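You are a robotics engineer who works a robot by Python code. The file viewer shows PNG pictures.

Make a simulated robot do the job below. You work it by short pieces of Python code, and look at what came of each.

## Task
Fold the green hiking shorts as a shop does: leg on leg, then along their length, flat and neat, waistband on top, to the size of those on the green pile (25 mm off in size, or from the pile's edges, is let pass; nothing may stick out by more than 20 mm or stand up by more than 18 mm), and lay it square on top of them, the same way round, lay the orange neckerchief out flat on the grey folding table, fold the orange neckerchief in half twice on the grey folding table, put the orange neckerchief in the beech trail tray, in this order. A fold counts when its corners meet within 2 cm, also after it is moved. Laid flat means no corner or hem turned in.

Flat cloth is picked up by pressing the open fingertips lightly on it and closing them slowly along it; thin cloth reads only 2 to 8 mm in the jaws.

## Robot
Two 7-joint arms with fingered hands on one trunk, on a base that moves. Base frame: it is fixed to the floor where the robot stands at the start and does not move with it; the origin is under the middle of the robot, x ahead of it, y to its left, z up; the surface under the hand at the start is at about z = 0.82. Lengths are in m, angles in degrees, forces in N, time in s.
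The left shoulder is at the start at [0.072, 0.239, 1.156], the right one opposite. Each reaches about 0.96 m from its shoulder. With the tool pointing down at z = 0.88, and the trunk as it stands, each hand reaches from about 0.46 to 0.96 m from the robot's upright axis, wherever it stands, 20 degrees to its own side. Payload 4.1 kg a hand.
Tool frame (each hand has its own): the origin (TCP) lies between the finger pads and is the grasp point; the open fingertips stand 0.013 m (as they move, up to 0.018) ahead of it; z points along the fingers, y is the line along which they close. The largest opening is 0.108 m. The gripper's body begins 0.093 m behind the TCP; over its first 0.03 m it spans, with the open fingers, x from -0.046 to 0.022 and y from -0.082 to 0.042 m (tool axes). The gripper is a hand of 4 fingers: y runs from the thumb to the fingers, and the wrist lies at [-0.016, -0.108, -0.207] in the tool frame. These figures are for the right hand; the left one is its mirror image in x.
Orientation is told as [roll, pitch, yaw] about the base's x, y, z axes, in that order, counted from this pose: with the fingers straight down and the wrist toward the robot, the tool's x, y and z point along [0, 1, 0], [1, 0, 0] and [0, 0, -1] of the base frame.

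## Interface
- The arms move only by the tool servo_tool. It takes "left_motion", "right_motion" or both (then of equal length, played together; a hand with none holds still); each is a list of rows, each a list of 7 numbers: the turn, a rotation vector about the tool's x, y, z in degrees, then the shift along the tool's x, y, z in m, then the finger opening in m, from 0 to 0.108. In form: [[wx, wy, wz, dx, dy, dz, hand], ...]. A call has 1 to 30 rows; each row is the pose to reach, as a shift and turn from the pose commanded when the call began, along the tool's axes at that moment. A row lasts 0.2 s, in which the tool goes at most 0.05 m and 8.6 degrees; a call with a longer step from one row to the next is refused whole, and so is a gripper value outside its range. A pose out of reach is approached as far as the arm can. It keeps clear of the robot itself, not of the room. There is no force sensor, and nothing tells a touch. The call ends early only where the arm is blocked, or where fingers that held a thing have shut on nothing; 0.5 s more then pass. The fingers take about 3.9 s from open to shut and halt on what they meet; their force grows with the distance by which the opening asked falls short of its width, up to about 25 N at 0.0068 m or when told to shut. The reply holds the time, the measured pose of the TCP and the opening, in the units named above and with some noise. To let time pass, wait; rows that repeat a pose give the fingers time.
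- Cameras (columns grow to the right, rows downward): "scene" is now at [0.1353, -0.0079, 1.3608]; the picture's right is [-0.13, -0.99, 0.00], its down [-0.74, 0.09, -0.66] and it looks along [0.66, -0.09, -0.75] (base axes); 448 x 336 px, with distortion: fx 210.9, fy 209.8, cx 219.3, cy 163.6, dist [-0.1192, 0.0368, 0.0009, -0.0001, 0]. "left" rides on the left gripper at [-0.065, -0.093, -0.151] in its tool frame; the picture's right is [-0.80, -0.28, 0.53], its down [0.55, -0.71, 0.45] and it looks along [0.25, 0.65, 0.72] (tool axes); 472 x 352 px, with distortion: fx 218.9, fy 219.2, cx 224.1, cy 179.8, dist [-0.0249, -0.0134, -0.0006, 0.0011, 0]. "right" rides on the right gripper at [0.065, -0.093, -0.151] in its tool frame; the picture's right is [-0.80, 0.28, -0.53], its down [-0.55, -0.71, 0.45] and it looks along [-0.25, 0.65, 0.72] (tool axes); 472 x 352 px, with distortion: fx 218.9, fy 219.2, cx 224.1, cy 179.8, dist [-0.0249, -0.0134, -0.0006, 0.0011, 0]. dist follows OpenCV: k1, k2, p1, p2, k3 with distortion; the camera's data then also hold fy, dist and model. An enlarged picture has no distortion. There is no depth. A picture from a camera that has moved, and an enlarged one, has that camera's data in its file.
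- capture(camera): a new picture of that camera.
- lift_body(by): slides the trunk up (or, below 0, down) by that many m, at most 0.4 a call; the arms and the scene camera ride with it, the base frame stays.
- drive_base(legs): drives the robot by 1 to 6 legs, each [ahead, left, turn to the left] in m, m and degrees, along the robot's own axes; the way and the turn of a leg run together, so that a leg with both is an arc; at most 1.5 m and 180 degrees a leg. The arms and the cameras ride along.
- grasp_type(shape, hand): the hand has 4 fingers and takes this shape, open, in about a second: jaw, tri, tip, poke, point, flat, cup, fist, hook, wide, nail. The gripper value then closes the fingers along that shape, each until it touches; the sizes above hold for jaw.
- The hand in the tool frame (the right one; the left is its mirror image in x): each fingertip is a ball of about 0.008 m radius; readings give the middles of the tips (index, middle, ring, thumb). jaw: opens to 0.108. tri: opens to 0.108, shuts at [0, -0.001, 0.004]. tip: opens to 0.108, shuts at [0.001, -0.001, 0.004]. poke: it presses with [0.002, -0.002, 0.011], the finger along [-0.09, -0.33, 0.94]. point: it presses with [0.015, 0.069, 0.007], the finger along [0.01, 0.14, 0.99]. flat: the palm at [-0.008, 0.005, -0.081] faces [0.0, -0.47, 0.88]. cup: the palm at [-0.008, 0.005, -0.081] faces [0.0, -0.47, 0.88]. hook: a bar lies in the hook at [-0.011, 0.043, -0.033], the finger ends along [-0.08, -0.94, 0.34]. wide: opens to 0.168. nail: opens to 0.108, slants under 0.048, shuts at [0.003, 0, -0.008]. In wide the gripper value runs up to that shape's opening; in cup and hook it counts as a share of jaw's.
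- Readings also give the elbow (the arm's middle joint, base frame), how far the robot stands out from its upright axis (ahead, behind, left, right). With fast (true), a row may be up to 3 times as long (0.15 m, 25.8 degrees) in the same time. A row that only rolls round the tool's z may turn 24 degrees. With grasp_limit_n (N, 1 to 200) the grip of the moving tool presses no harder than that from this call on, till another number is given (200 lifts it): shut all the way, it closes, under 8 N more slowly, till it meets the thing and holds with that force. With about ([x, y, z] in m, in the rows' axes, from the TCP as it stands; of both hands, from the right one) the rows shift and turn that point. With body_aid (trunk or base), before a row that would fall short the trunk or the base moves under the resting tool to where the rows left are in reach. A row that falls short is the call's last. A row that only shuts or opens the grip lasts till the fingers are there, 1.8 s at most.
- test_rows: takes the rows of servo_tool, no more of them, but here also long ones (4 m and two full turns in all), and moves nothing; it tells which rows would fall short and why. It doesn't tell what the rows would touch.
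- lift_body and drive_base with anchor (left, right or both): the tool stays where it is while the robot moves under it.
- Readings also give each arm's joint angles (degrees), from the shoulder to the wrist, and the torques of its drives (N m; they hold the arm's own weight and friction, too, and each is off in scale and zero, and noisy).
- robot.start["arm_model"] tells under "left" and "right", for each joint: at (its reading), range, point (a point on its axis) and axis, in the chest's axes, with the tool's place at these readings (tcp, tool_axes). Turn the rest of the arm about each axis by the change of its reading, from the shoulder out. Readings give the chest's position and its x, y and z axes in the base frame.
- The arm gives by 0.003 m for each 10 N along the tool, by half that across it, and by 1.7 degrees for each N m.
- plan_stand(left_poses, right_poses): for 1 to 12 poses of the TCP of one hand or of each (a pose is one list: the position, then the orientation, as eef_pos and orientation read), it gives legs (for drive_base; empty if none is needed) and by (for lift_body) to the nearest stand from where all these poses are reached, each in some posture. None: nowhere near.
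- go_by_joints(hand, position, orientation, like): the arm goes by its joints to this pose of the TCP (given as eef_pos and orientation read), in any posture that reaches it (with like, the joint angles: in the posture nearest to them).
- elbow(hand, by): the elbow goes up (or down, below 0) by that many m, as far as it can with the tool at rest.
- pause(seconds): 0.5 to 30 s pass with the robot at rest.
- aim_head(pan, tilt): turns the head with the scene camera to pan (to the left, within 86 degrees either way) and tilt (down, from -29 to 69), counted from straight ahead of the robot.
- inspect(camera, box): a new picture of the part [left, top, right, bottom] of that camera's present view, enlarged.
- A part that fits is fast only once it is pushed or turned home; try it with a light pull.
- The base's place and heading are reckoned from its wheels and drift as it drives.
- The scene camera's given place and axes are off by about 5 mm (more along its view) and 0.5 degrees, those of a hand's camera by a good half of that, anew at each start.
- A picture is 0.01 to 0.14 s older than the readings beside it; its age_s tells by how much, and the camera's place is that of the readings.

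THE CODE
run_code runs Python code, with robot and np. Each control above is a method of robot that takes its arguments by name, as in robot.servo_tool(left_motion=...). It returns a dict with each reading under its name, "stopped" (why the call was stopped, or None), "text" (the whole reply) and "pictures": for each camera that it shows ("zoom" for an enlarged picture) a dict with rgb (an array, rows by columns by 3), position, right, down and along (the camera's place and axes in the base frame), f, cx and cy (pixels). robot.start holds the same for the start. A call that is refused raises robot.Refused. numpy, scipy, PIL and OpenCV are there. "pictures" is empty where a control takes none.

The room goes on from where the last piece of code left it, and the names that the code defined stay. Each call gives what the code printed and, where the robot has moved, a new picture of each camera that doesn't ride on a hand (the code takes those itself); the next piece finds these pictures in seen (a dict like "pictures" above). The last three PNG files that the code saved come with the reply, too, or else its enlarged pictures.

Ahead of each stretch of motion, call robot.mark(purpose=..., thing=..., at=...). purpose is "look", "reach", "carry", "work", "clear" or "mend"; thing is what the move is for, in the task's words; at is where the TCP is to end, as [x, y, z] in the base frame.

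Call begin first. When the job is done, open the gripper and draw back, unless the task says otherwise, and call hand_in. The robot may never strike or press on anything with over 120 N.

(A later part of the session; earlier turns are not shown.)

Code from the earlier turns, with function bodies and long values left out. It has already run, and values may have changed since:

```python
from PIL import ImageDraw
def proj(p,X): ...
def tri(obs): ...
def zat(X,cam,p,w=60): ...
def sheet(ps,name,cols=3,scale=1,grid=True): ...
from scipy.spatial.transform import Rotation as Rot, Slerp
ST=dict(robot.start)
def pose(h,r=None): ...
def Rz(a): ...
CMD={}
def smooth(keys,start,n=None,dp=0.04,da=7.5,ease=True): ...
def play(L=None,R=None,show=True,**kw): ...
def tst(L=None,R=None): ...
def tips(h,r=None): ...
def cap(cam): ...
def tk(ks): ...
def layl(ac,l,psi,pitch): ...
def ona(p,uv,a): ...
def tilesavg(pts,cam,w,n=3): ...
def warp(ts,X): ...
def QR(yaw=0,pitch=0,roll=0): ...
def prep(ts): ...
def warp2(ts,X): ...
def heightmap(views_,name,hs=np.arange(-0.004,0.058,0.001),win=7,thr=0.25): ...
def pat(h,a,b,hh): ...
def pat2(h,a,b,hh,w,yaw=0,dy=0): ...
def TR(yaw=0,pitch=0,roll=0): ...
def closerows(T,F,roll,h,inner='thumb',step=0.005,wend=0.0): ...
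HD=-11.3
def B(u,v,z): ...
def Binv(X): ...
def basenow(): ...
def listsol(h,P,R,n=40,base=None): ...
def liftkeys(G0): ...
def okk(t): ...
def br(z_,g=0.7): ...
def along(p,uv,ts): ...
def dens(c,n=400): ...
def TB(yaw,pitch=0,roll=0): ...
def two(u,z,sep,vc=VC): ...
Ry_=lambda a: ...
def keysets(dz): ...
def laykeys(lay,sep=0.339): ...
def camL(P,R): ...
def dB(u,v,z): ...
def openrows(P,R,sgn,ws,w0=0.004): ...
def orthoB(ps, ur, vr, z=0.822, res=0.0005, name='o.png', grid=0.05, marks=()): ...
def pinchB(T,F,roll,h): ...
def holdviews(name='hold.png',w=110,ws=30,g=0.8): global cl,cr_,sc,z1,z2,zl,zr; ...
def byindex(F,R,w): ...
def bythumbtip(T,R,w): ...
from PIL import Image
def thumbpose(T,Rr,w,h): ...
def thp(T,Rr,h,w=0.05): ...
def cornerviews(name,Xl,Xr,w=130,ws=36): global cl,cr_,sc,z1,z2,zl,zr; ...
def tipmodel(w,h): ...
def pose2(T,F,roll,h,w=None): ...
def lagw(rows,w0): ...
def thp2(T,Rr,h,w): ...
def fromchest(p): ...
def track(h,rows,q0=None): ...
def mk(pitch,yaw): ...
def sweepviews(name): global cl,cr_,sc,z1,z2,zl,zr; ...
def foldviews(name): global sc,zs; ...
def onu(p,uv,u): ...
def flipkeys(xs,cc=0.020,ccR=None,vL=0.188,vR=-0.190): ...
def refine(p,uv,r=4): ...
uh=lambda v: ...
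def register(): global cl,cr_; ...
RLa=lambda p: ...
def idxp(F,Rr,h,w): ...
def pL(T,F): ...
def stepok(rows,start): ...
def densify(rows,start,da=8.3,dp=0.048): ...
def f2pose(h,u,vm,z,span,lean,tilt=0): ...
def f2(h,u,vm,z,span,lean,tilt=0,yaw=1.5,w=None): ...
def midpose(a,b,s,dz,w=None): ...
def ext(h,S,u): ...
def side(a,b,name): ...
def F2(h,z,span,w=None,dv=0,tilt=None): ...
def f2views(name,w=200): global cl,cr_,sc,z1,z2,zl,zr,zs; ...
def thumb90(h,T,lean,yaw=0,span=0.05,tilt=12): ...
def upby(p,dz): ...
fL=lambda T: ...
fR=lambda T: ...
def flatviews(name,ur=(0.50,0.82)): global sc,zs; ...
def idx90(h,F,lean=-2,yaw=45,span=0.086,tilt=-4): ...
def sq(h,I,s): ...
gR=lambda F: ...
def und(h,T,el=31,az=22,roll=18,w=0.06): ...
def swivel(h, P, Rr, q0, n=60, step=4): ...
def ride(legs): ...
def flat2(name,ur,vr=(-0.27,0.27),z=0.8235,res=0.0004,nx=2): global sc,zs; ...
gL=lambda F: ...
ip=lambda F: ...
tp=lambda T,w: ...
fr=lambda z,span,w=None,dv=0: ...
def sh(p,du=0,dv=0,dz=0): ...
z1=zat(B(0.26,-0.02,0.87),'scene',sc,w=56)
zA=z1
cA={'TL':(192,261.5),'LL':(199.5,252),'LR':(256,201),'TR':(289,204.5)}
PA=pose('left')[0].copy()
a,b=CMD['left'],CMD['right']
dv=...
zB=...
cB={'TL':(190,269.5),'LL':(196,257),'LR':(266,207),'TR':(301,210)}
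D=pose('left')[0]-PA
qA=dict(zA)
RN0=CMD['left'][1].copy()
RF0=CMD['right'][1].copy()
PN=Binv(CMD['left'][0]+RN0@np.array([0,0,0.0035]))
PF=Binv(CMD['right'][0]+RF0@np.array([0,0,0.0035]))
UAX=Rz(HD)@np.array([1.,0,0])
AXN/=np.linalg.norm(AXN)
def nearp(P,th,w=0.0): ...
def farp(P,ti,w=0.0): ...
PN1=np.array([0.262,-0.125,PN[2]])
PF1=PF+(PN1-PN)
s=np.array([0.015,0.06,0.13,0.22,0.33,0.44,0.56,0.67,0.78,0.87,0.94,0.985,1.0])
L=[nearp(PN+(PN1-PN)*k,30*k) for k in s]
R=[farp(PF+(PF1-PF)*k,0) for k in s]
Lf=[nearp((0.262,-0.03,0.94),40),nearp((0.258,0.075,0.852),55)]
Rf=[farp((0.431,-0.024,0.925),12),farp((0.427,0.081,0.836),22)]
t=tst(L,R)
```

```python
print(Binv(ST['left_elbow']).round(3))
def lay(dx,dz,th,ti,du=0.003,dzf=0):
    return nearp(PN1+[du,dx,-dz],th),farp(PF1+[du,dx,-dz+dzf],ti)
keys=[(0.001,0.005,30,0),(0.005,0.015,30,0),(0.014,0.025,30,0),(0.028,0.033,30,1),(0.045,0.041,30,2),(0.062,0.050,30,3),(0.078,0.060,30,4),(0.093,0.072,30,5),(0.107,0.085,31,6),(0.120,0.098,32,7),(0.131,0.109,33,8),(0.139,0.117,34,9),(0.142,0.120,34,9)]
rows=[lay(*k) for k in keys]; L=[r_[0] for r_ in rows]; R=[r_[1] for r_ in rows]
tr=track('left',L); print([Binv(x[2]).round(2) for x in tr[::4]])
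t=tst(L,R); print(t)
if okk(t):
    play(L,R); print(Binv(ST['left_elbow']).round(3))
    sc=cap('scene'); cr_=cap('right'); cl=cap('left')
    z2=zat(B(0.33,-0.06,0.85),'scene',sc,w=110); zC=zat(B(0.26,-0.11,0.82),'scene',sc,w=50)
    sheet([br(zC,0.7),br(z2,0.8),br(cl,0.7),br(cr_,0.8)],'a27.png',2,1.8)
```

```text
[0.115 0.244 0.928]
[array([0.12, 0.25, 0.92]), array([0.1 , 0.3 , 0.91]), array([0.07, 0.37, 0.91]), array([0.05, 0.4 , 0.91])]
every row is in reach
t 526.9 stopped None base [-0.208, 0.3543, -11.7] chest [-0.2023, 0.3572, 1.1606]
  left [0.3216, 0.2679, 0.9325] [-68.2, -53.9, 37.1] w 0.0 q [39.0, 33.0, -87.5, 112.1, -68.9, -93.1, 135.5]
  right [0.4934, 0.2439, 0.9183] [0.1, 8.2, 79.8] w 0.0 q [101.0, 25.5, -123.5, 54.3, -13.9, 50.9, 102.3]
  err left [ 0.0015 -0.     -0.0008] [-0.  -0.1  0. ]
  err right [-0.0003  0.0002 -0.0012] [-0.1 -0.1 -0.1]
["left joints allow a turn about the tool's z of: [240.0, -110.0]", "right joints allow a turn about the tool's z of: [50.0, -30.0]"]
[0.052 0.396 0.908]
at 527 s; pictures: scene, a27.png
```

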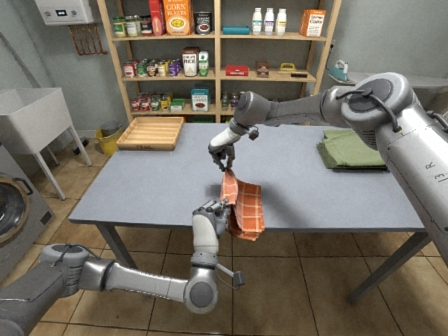

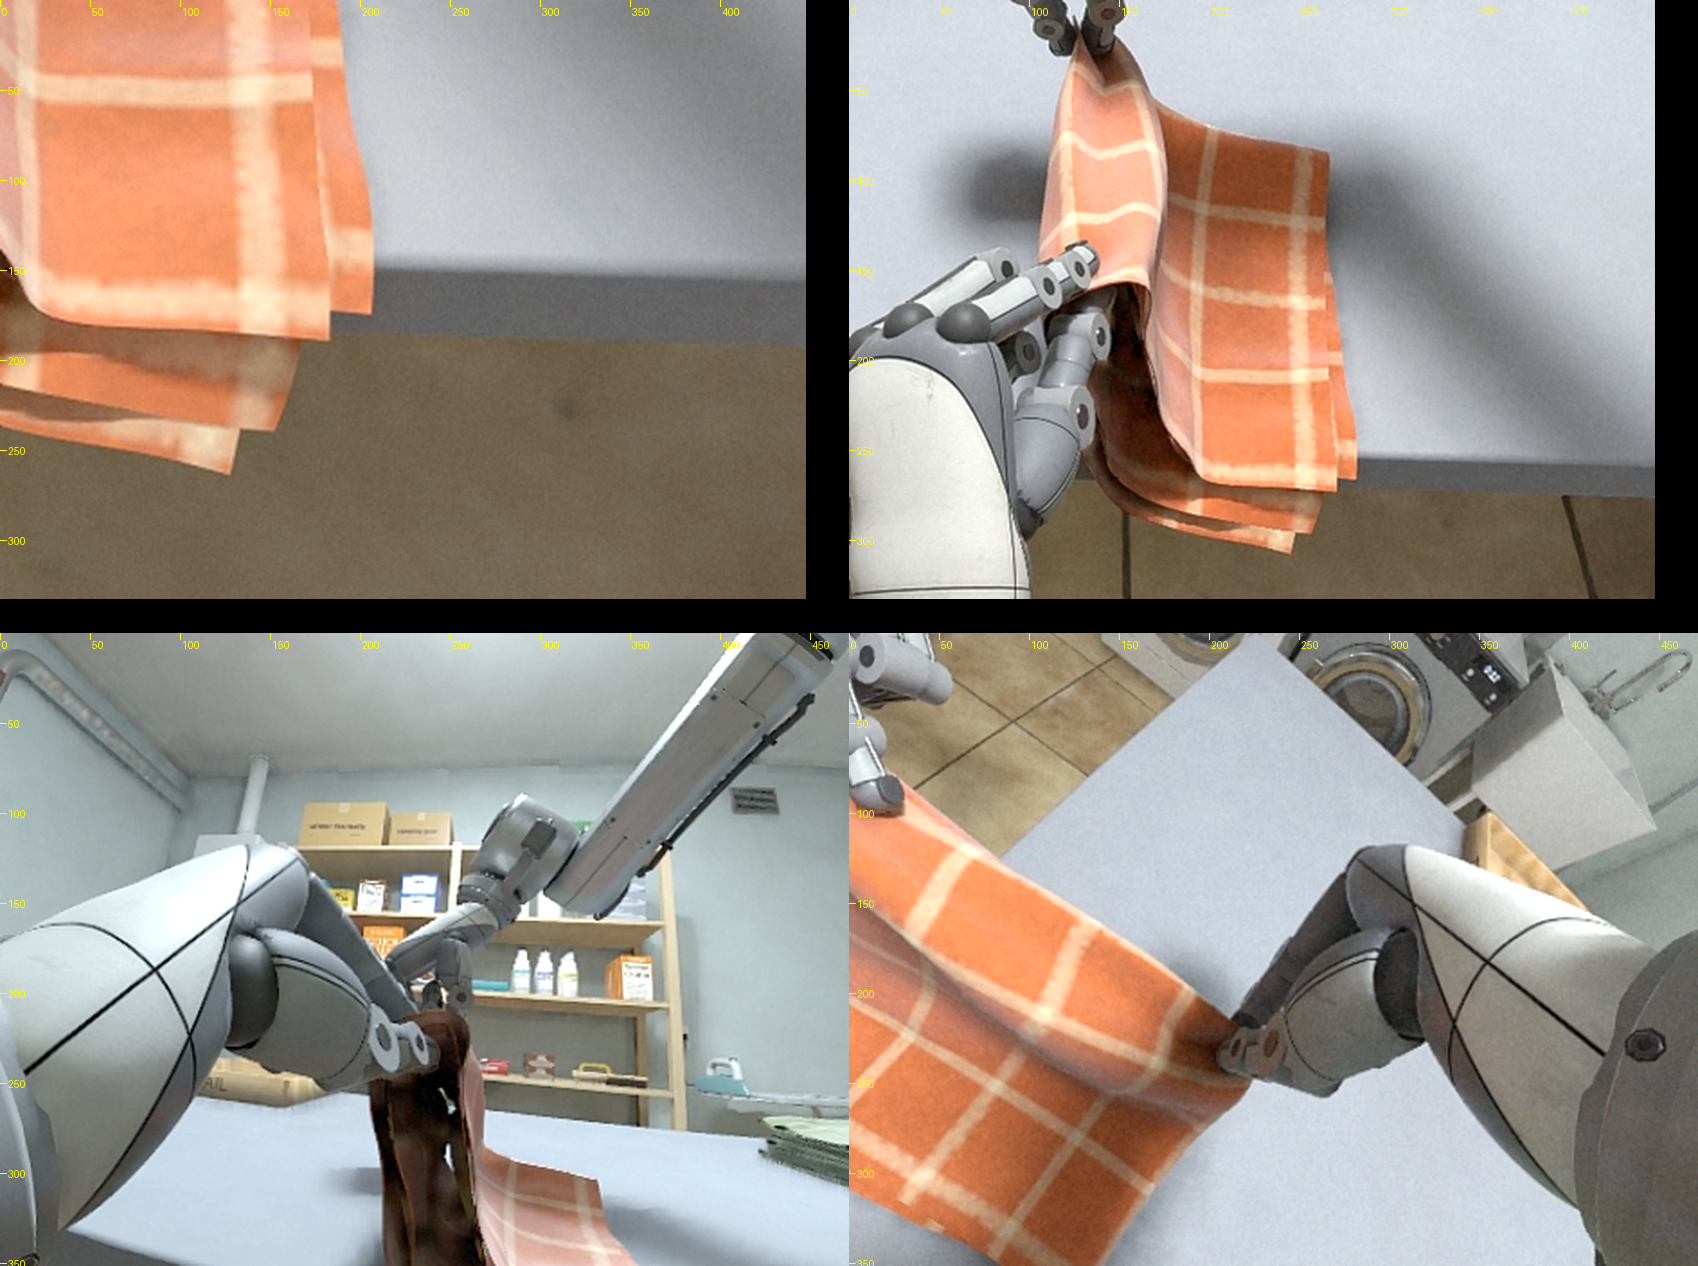

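```python
flat2('oa27.png',(0.18,0.50),vr=(-0.2,0.1),z=0.824,res=0.0003,nx=1)
a=zat(pose('right')[0],'scene',sc,w=30); b=zat(pose('left')[0],'scene',sc,w=40); c=zat(B(0.27,0.0,0.88),'left',cl,w=170); d=zat(pose('right')[0],'left',cl,w=70)
sheet([br(a,0.7),br(b,0.6),br(c,0.45),br(d,0.5)],'a27b.png',2,1.8)
print([ [Binv(x).round(4) for x in (tips(h)[0],tips(h)[3])] for h in('left','right')])
```

```text
[[array([0.2693, 0.0191, 0.937 ]), array([0.2651, 0.0131, 0.9248])], [array([0.4347, 0.0312, 0.9141]), array([0.4362, 0.0165, 0.9148])]]
at 527 s; pictures: oa27.png, a27b.png
```

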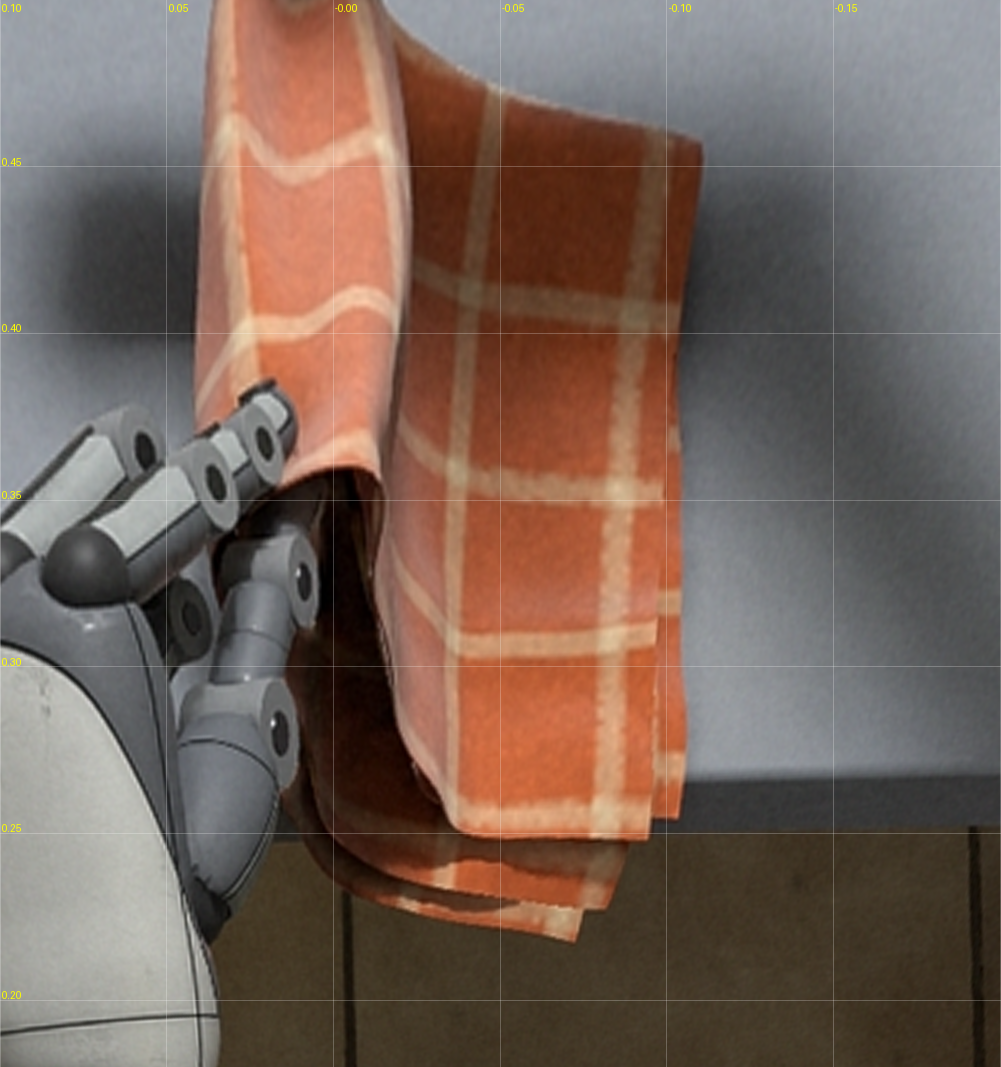

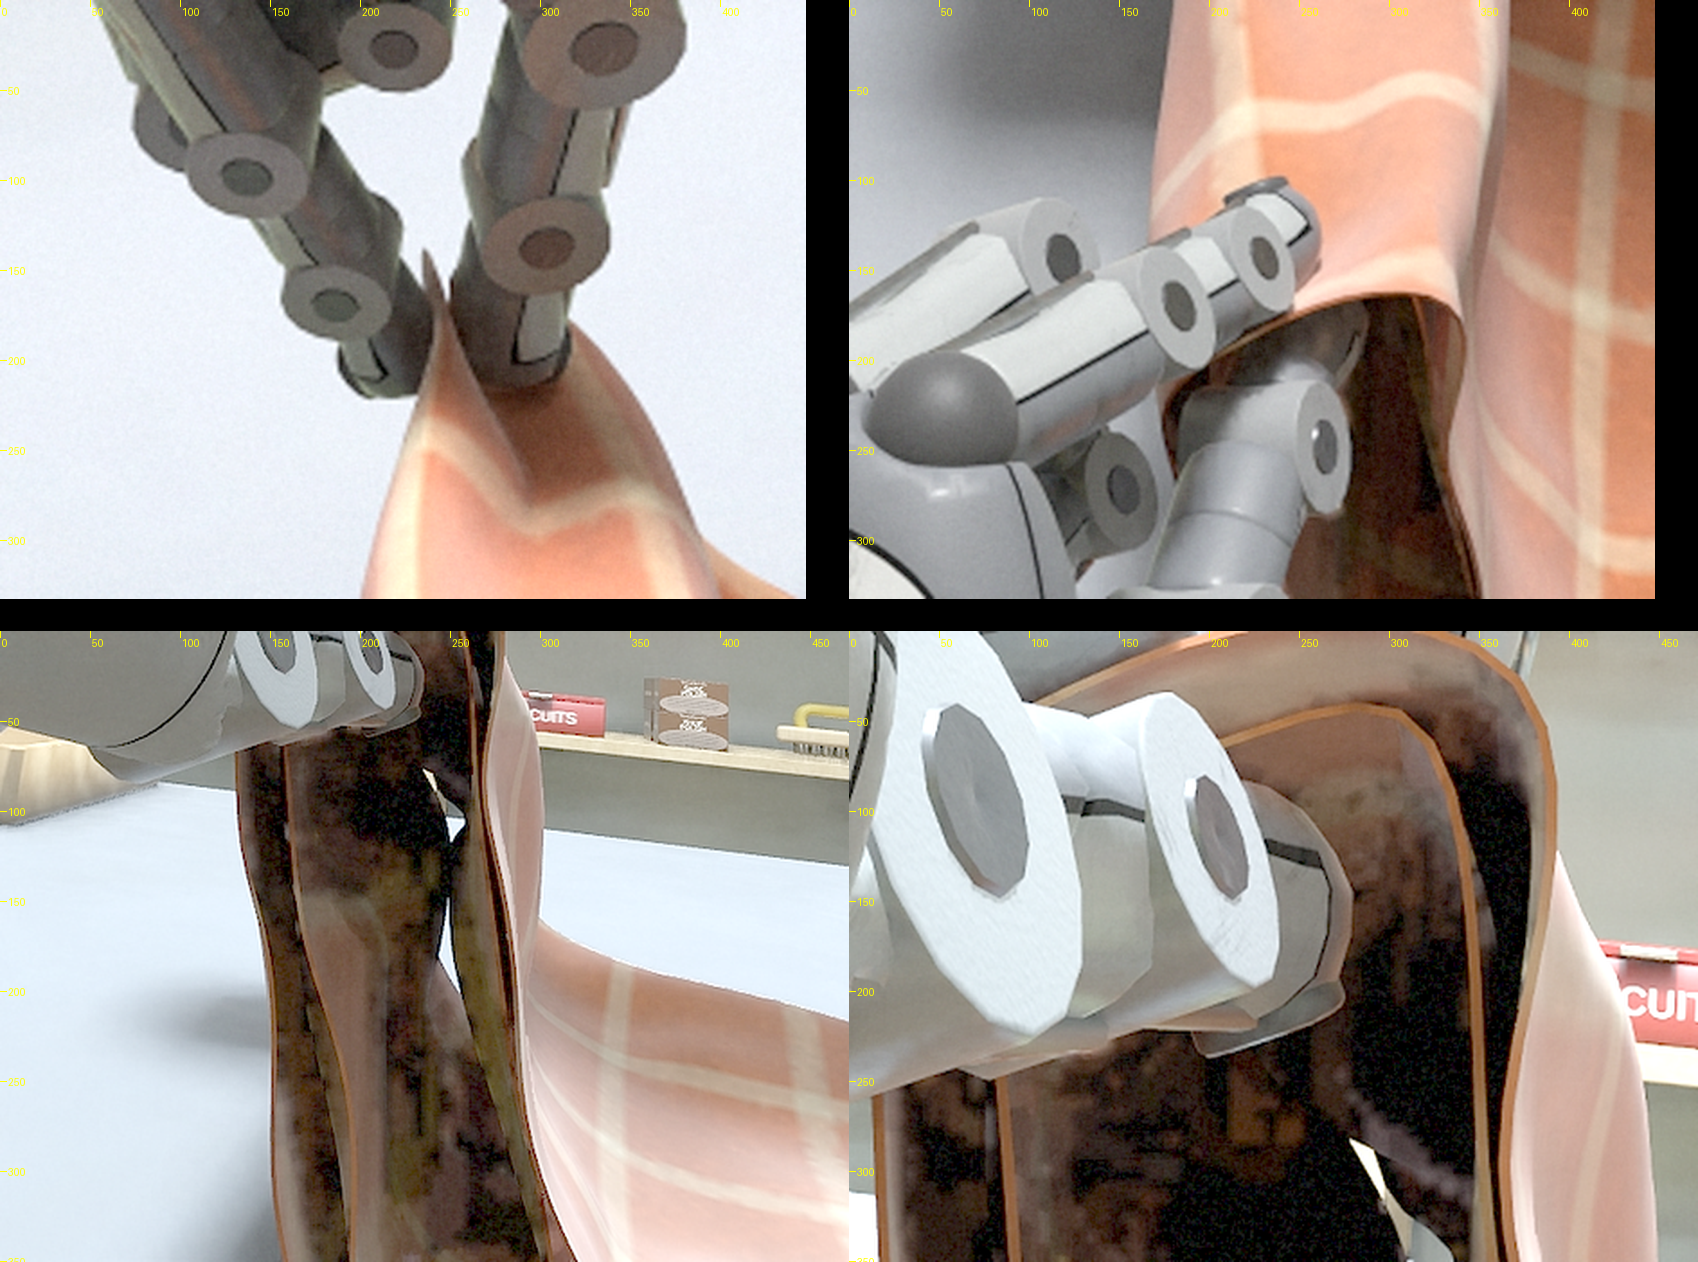

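```python
keys=[(0.146,0.122,35,9),(0.157,0.128,37,10),(0.171,0.137,39,11),(0.185,0.147,41,12),(0.199,0.157,43,13),(0.211,0.165,45,14),(0.220,0.171,46,15),(0.225,0.174,47,15)]
rows=[lay(*k) for k in keys]; L=[r_[0] for r_ in rows]; R=[r_[1] for r_ in rows]
for h,rw in(('left',L),('right',R)):
    tr=track(h,rw); print(h,tr[-1][0].round(0),Binv(tr[-1][2]).round(2))
t=tst(L,R); print(t)
def layviews(name,vr=(-0.16,0.16)):
    global sc,cr_,cl
    flat2('o'+name,(0.18,0.50),vr=vr,z=0.824,res=0.0003,nx=1)
    cr_=cap('right'); cl=cap('left')
    sheet([br(cl,0.7),br(cr_,0.8)],name,2,1.8)
if okk(t):
    play(L,R); print([ [Binv(x).round(4) for x in (tips(h)[0],tips(h)[3])] for h in('left','right')])
    layviews('a28.png')
```

```text
left [ 31.  41. -86. 109. -71. -93. 158.] [0.   0.45 0.9 ]
right [  96.    5. -130.   29.  -11.   60.  107.] [ 0.19 -0.13  1.17]
every row is in reach
t 529.7 stopped None base [-0.208, 0.3543, -11.7] chest [-0.2023, 0.3583, 1.1614]
  left [0.3379, 0.3496, 0.8781] [-76.9, -42.4, 46.2] w 0.0 q [31.6, 40.5, -86.7, 108.5, -71.2, -93.9, 157.5]
  right [0.5095, 0.3258, 0.8644] [0.3, 14.1, 79.9] w 0.0 q [95.5, 7.6, -124.7, 31.7, -17.6, 58.1, 108.5]
  err left [ 0.0016  0.0003 -0.001 ] [-0.1  0.1  0.3]
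  err right [-0.0005  0.0004 -0.001 ] [ 0.  -0.1  0. ]
["left joints allow a turn about the tool's z of: [300.0, -120.0]", "right joints allow a turn about the tool's z of: [40.0, 0.0]"]
[[array([0.2694, 0.1036, 0.8822]), array([0.265 , 0.0949, 0.8717])], [array([0.4344, 0.1142, 0.86  ]), array([0.436 , 0.0996, 0.8622])]]
at 530 s; pictures: scene, oa28.png, a28.png
```

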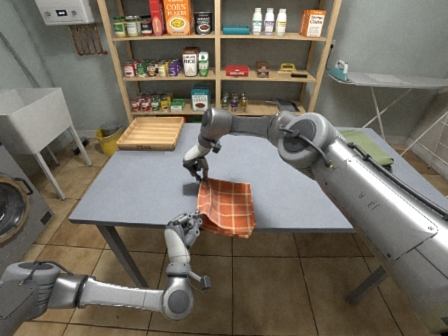

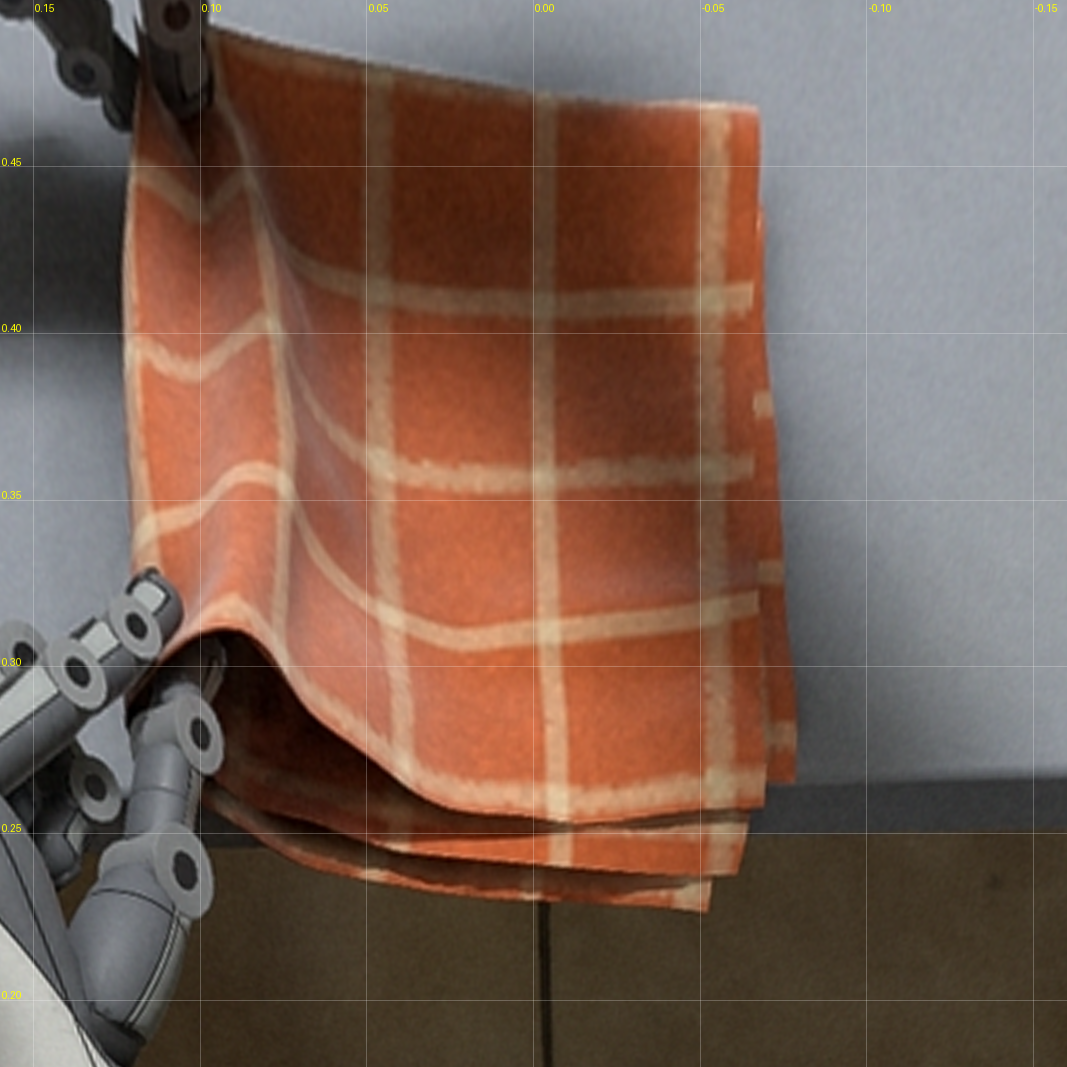

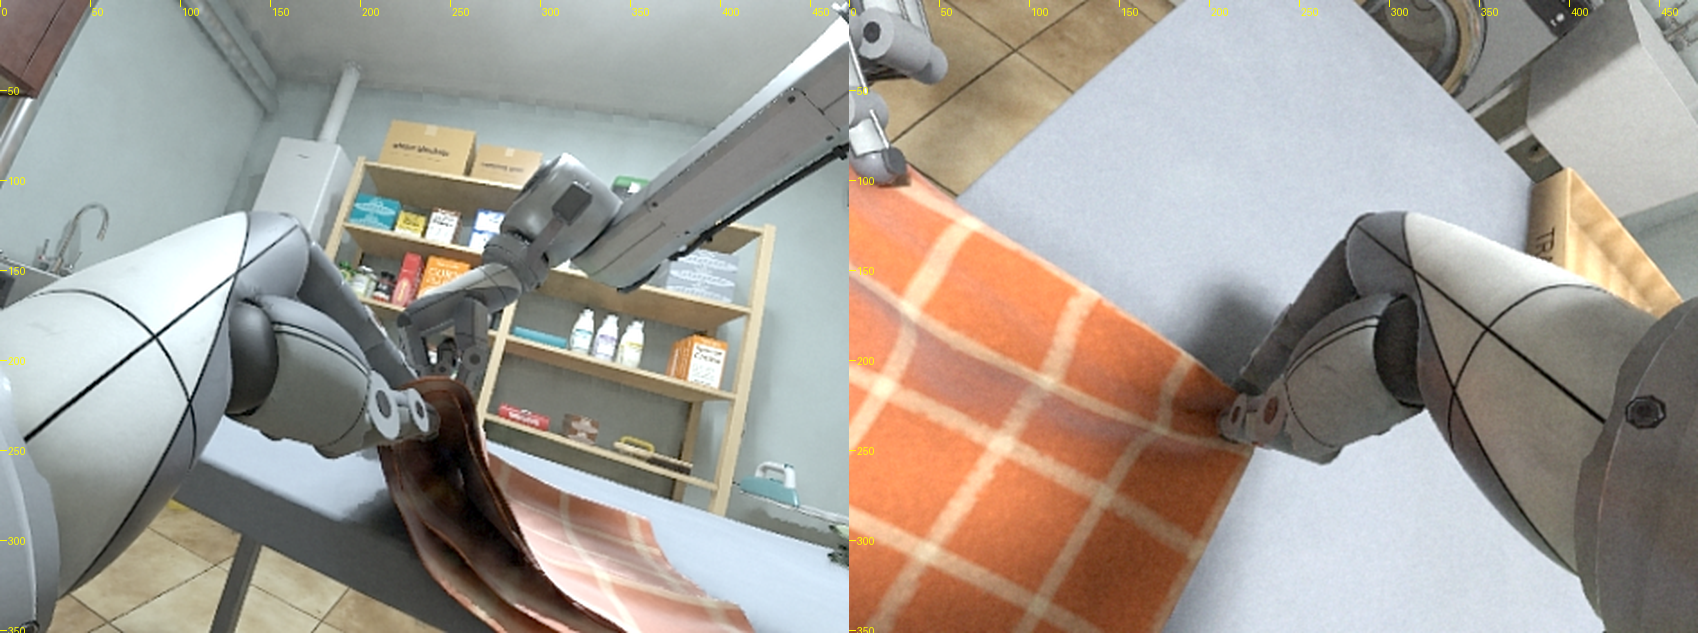

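```python
RN1=CMD['left'][1].copy(); C0=Binv(CMD['left'][0]+RN1@np.array([0,-0.0073,0.003]))
AX2=0.35*UAX+0.65*RN1[:,2]; AX2/=np.linalg.norm(AX2)
def nearc(C,dth,w=0.0):
    Rr=Rot.from_rotvec(-AX2*np.radians(dth)).as_matrix()@RN1
    return (B(*C)-Rr@np.array([0,-0.0073,0.003]),Rr,w)
for d in (0,25,42):
    p=nearc(C0,d); print(d,(Rz(-HD)@p[1][:,1]).round(2),[Binv(p[0]+p[1]@np.array(k)).round(3) for k in ((0.051,0.01,-0.015),(0.051,0.03,-0.02),(0.03,0.01,-0.012))])
L=[nearc(C0+[0,0.006*k,0],25*k) for k in (0.1,0.3,0.55,0.8,1.0)]
t=tst(L+[nearc(C0+[0,0.008,0],33),nearc(C0+[0,0.01,0],41)],None); print(t)
if okk(t):
    play(L,None); print(Binv(ST['left_elbow']).round(3),[ [Binv(x).round(4) for x in tips(h)] for h in('left',)])
    layviews('a29.png')
```

```text
0 [0.4  0.62 0.68] [array([0.261, 0.148, 0.852]), array([0.264, 0.162, 0.866]), array([0.26 , 0.133, 0.866])]
25 [0.42 0.85 0.32] [array([0.255, 0.135, 0.833]), array([0.259, 0.154, 0.84 ]), array([0.257, 0.126, 0.852])]
42 [0.41 0.91 0.03] [array([0.25 , 0.121, 0.824]), array([0.254, 0.142, 0.825]), array([0.254, 0.119, 0.845])]
every row is in reach
t 531.4 stopped None base [-0.208, 0.3543, -11.7] chest [-0.2025, 0.3581, 1.1613]
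  left [0.3399, 0.3572, 0.8752] [-83.6, -18.3, 52.2] w 0.0 q [21.6, 35.8, -74.9, 111.2, -66.9, -89.9, 170.3]
  right [0.5097, 0.3254, 0.8642] [0.3, 14.1, 79.9] w 0.0 q [95.4, 7.6, -124.7, 31.5, -17.5, 58.2, 108.5]
  err left [ 0.0019  0.0003 -0.0011] [ 0.1  0.3 -0. ]
["left joints allow a turn about the tool's z of: [180.0, -100.0]"]
[-0.047  0.431  0.863] [[array([0.2702, 0.1131, 0.8775]), array([0.2052, 0.1356, 0.8722]), array([0.199 , 0.1441, 0.856 ]), array([0.2653, 0.1008, 0.872 ])]]
at 532 s; pictures: scene, oa29.png, a29.png
```

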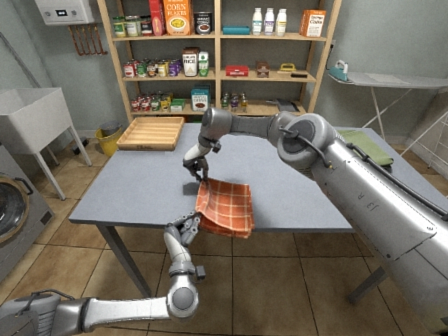

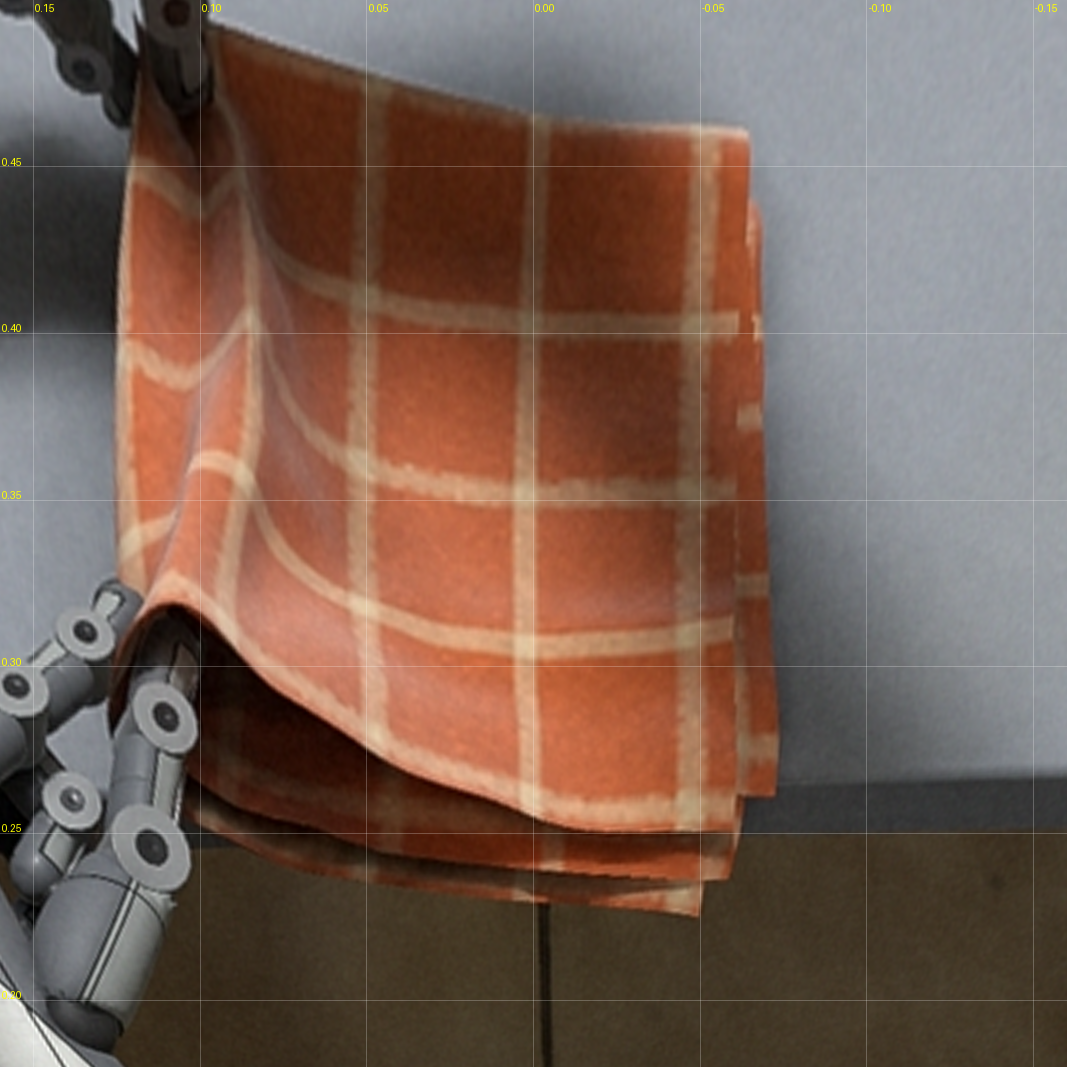

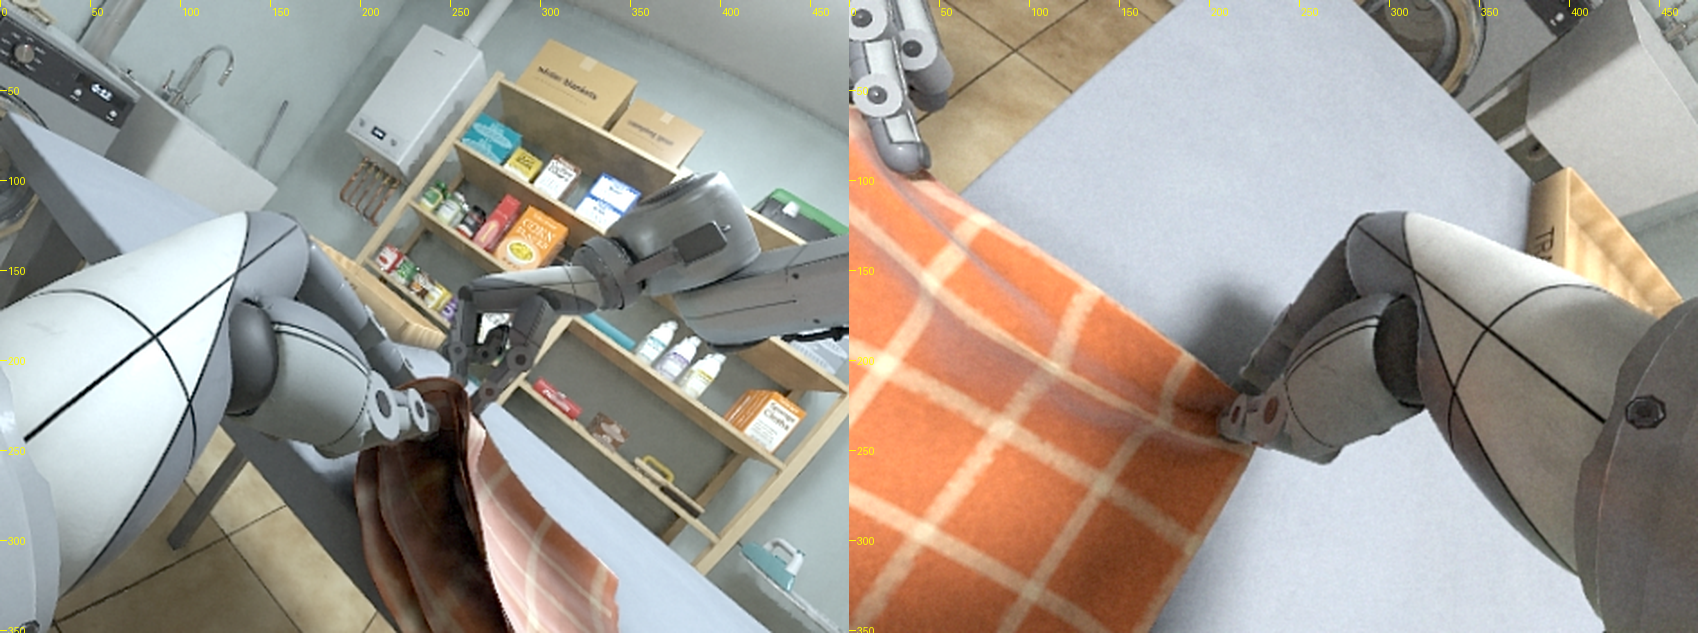

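```python
def nearC(C,th,w=0.0):
    Rr=(Rot.from_rotvec(-AX2*np.radians(th-47)).as_matrix()@RN1) if th>47 else nearp(PN,th)[1]
    return (B(*C)-Rr@(np.array([0,-0.0073,0.003]) if w==0 else tipmodel(w,'left')[0]-tipmodel(0,'left')[0]+np.array([0,-0.0073,0.003])),Rr,w)
C1=C0+[0,0.006,0]; C2=np.array([C1[0],C1[1]+0.005,0.843])
PF2=Binv(CMD['right'][0]+CMD['right'][1]@np.array([0,0,0.0035])); PF3=np.array([PF2[0],PF2[1]+0.009,0.838])
s=(0.08,0.22,0.4,0.6,0.78,0.92,1.0)
L=[nearC(C1+(C2-C1)*k,72-44*min(1,k*1.15)) for k in s]; R=[farp(PF2+(PF3-PF2)*k,15-2*k) for k in s]
t=tst(L,R); print(t,C1.round(4),PF2.round(4))
if okk(t):
    play(L,R); print(Binv(ST['left_elbow']).round(3),[ [Binv(x).round(4) for x in (tips(h)[0],tips(h)[3])] for h in('left','right')])
    layviews('a30.png')
```

```text
every row is in reach [0.2616 0.1017 0.8737] [0.4369 0.1111 0.862 ]
Traceback (most recent call last):
  File "code274", line 10, in <module>
    play(L,R); print(Binv(ST['left_elbow']).round(3),[ [Binv(x).round(4) for x in (tips(h)[0],tips(h)[3])] for h in('left','right')])
    ~~~~^^^^^
  File "code13", line 24, in play
    r=robot.servo_tool(**args,**kw)
Refused: row 3 steps farther than a row can; nothing moved
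at 532 s; pictures: scene
```

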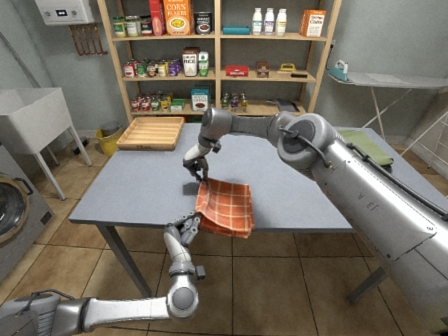

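```python
s=(0.06,0.17,0.31,0.46,0.61,0.75,0.87,0.96,1.0)
L=[nearC(C1+(C2-C1)*k,72-44*min(1,k*1.12)) for k in s]; R=[farp(PF2+(PF3-PF2)*k,15-2*k) for k in s]
t=tst(L,R); print(t)
if okk(t):
    play(L,R); print(Binv(ST['left_elbow']).round(3),[ [Binv(x).round(4) for x in (tips(h)[0],tips(h)[3])] for h in('left','right')])
    layviews('a30.png')
```

```text
every row is in reach
t 533.8 stopped None base [-0.208, 0.3543, -11.7] chest [-0.2025, 0.3584, 1.1617]
  left [0.3391, 0.3585, 0.8489] [-61.9, -58.7, 30.4] w 0.0 q [28.2, 44.8, -83.7, 104.5, -80.1, -82.2, 148.9]
  right [0.5114, 0.3343, 0.8405] [0.2, 12.3, 79.9] w 0.0 q [92.2, 5.6, -124.2, 28.1, -16.7, 57.4, 106.5]
  err left [ 0.0011  0.0004 -0.0011] [ 0.   0.  -0.4]
  err right [-0.0004  0.0002 -0.0009] [-0.2 -0.1  0. ]
["left joints allow a turn about the tool's z of: [140.0, -140.0]", "right joints allow a turn about the tool's z of: [50.0, 0.0]"]
[-0.02   0.474  0.912] [[array([0.2687, 0.1108, 0.8535]), array([0.2645, 0.1061, 0.8407])], [array([0.4346, 0.1231, 0.8362]), array([0.4362, 0.1084, 0.8379])]]
at 534 s; pictures: scene, oa30.png, a30.png
```

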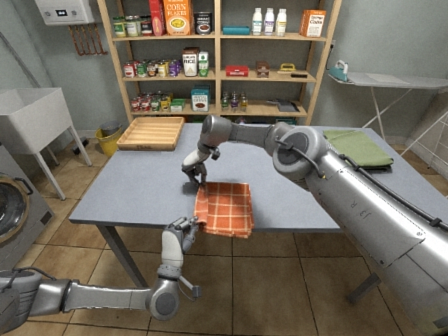

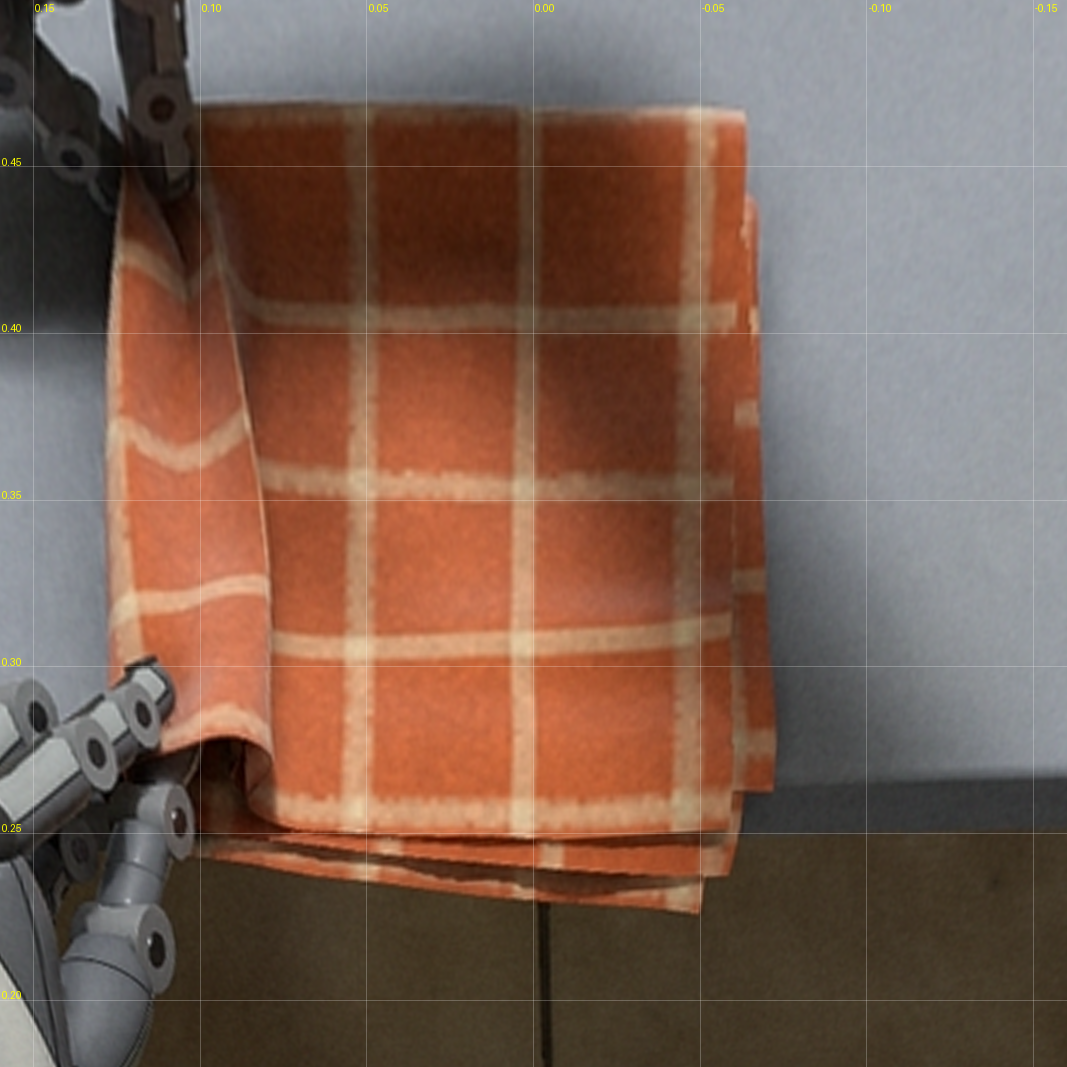

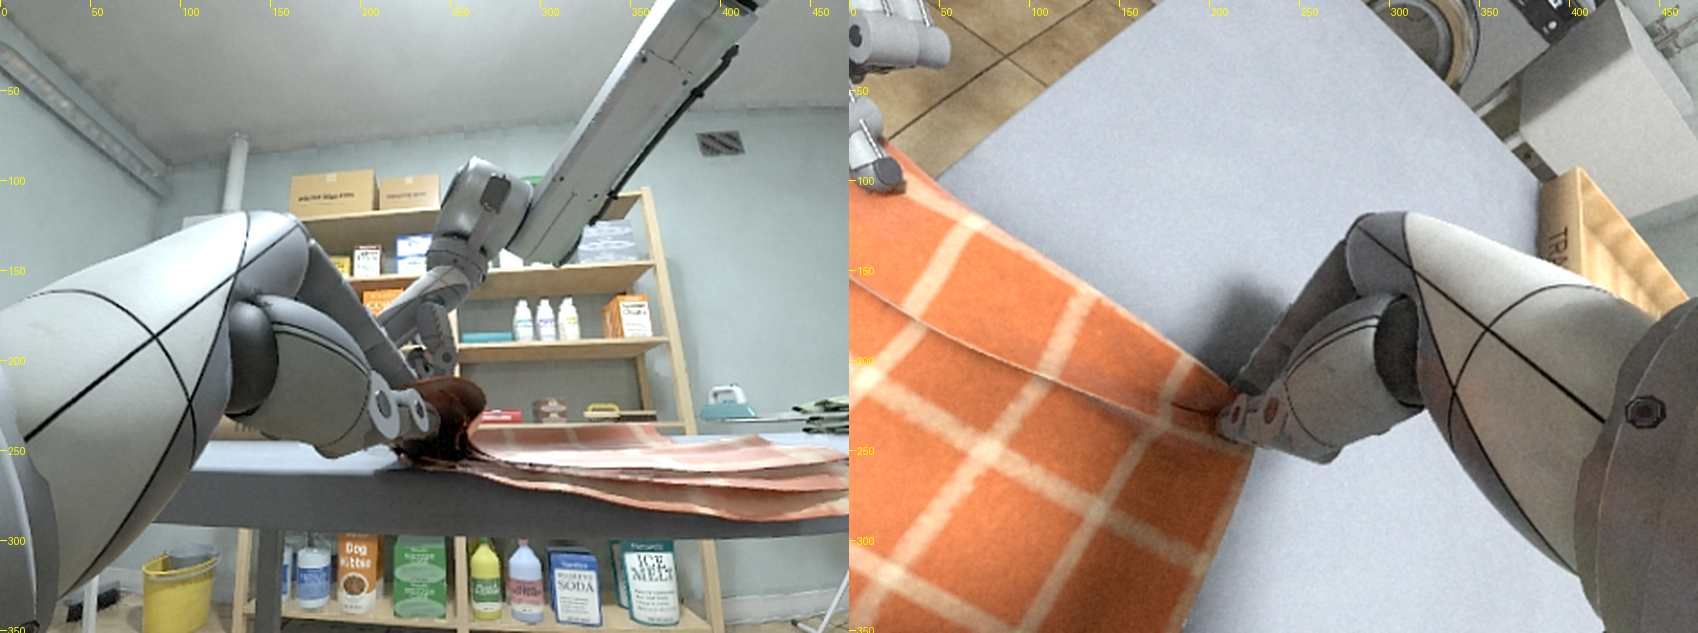

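```python
X=B(0.255,0.095,0.84)
c=zat(X,'left',cl,w=90); d=zat(X,'scene',sc,w=30); e=zat(B(0.245,-0.05,0.82),'left',cl,w=110); f_=zat(B(0.245,-0.05,0.82),'scene',sc,w=24)
q=br(c,0.42); im=Image.fromarray(q['rgb']); dd=ImageDraw.Draw(im)
for v in np.arange(0.07,0.131,0.01):
    for z in np.arange(0.82,0.861,0.01):
        uv=proj(c,B(0.252,v,z)); dd.ellipse([uv[0]-1,uv[1]-1,uv[0]+1,uv[1]+1],fill=(0,255,0) if abs(v-0.1)>1e-4 else (0,255,255))
q=dict(q); q['rgb']=np.array(im)
sheet([q,br(d,0.55),br(e,0.8),br(f_,0.8)],'a30b.png',2,1.8)
```

```text
at 534 s; pictures: a30b.png
```

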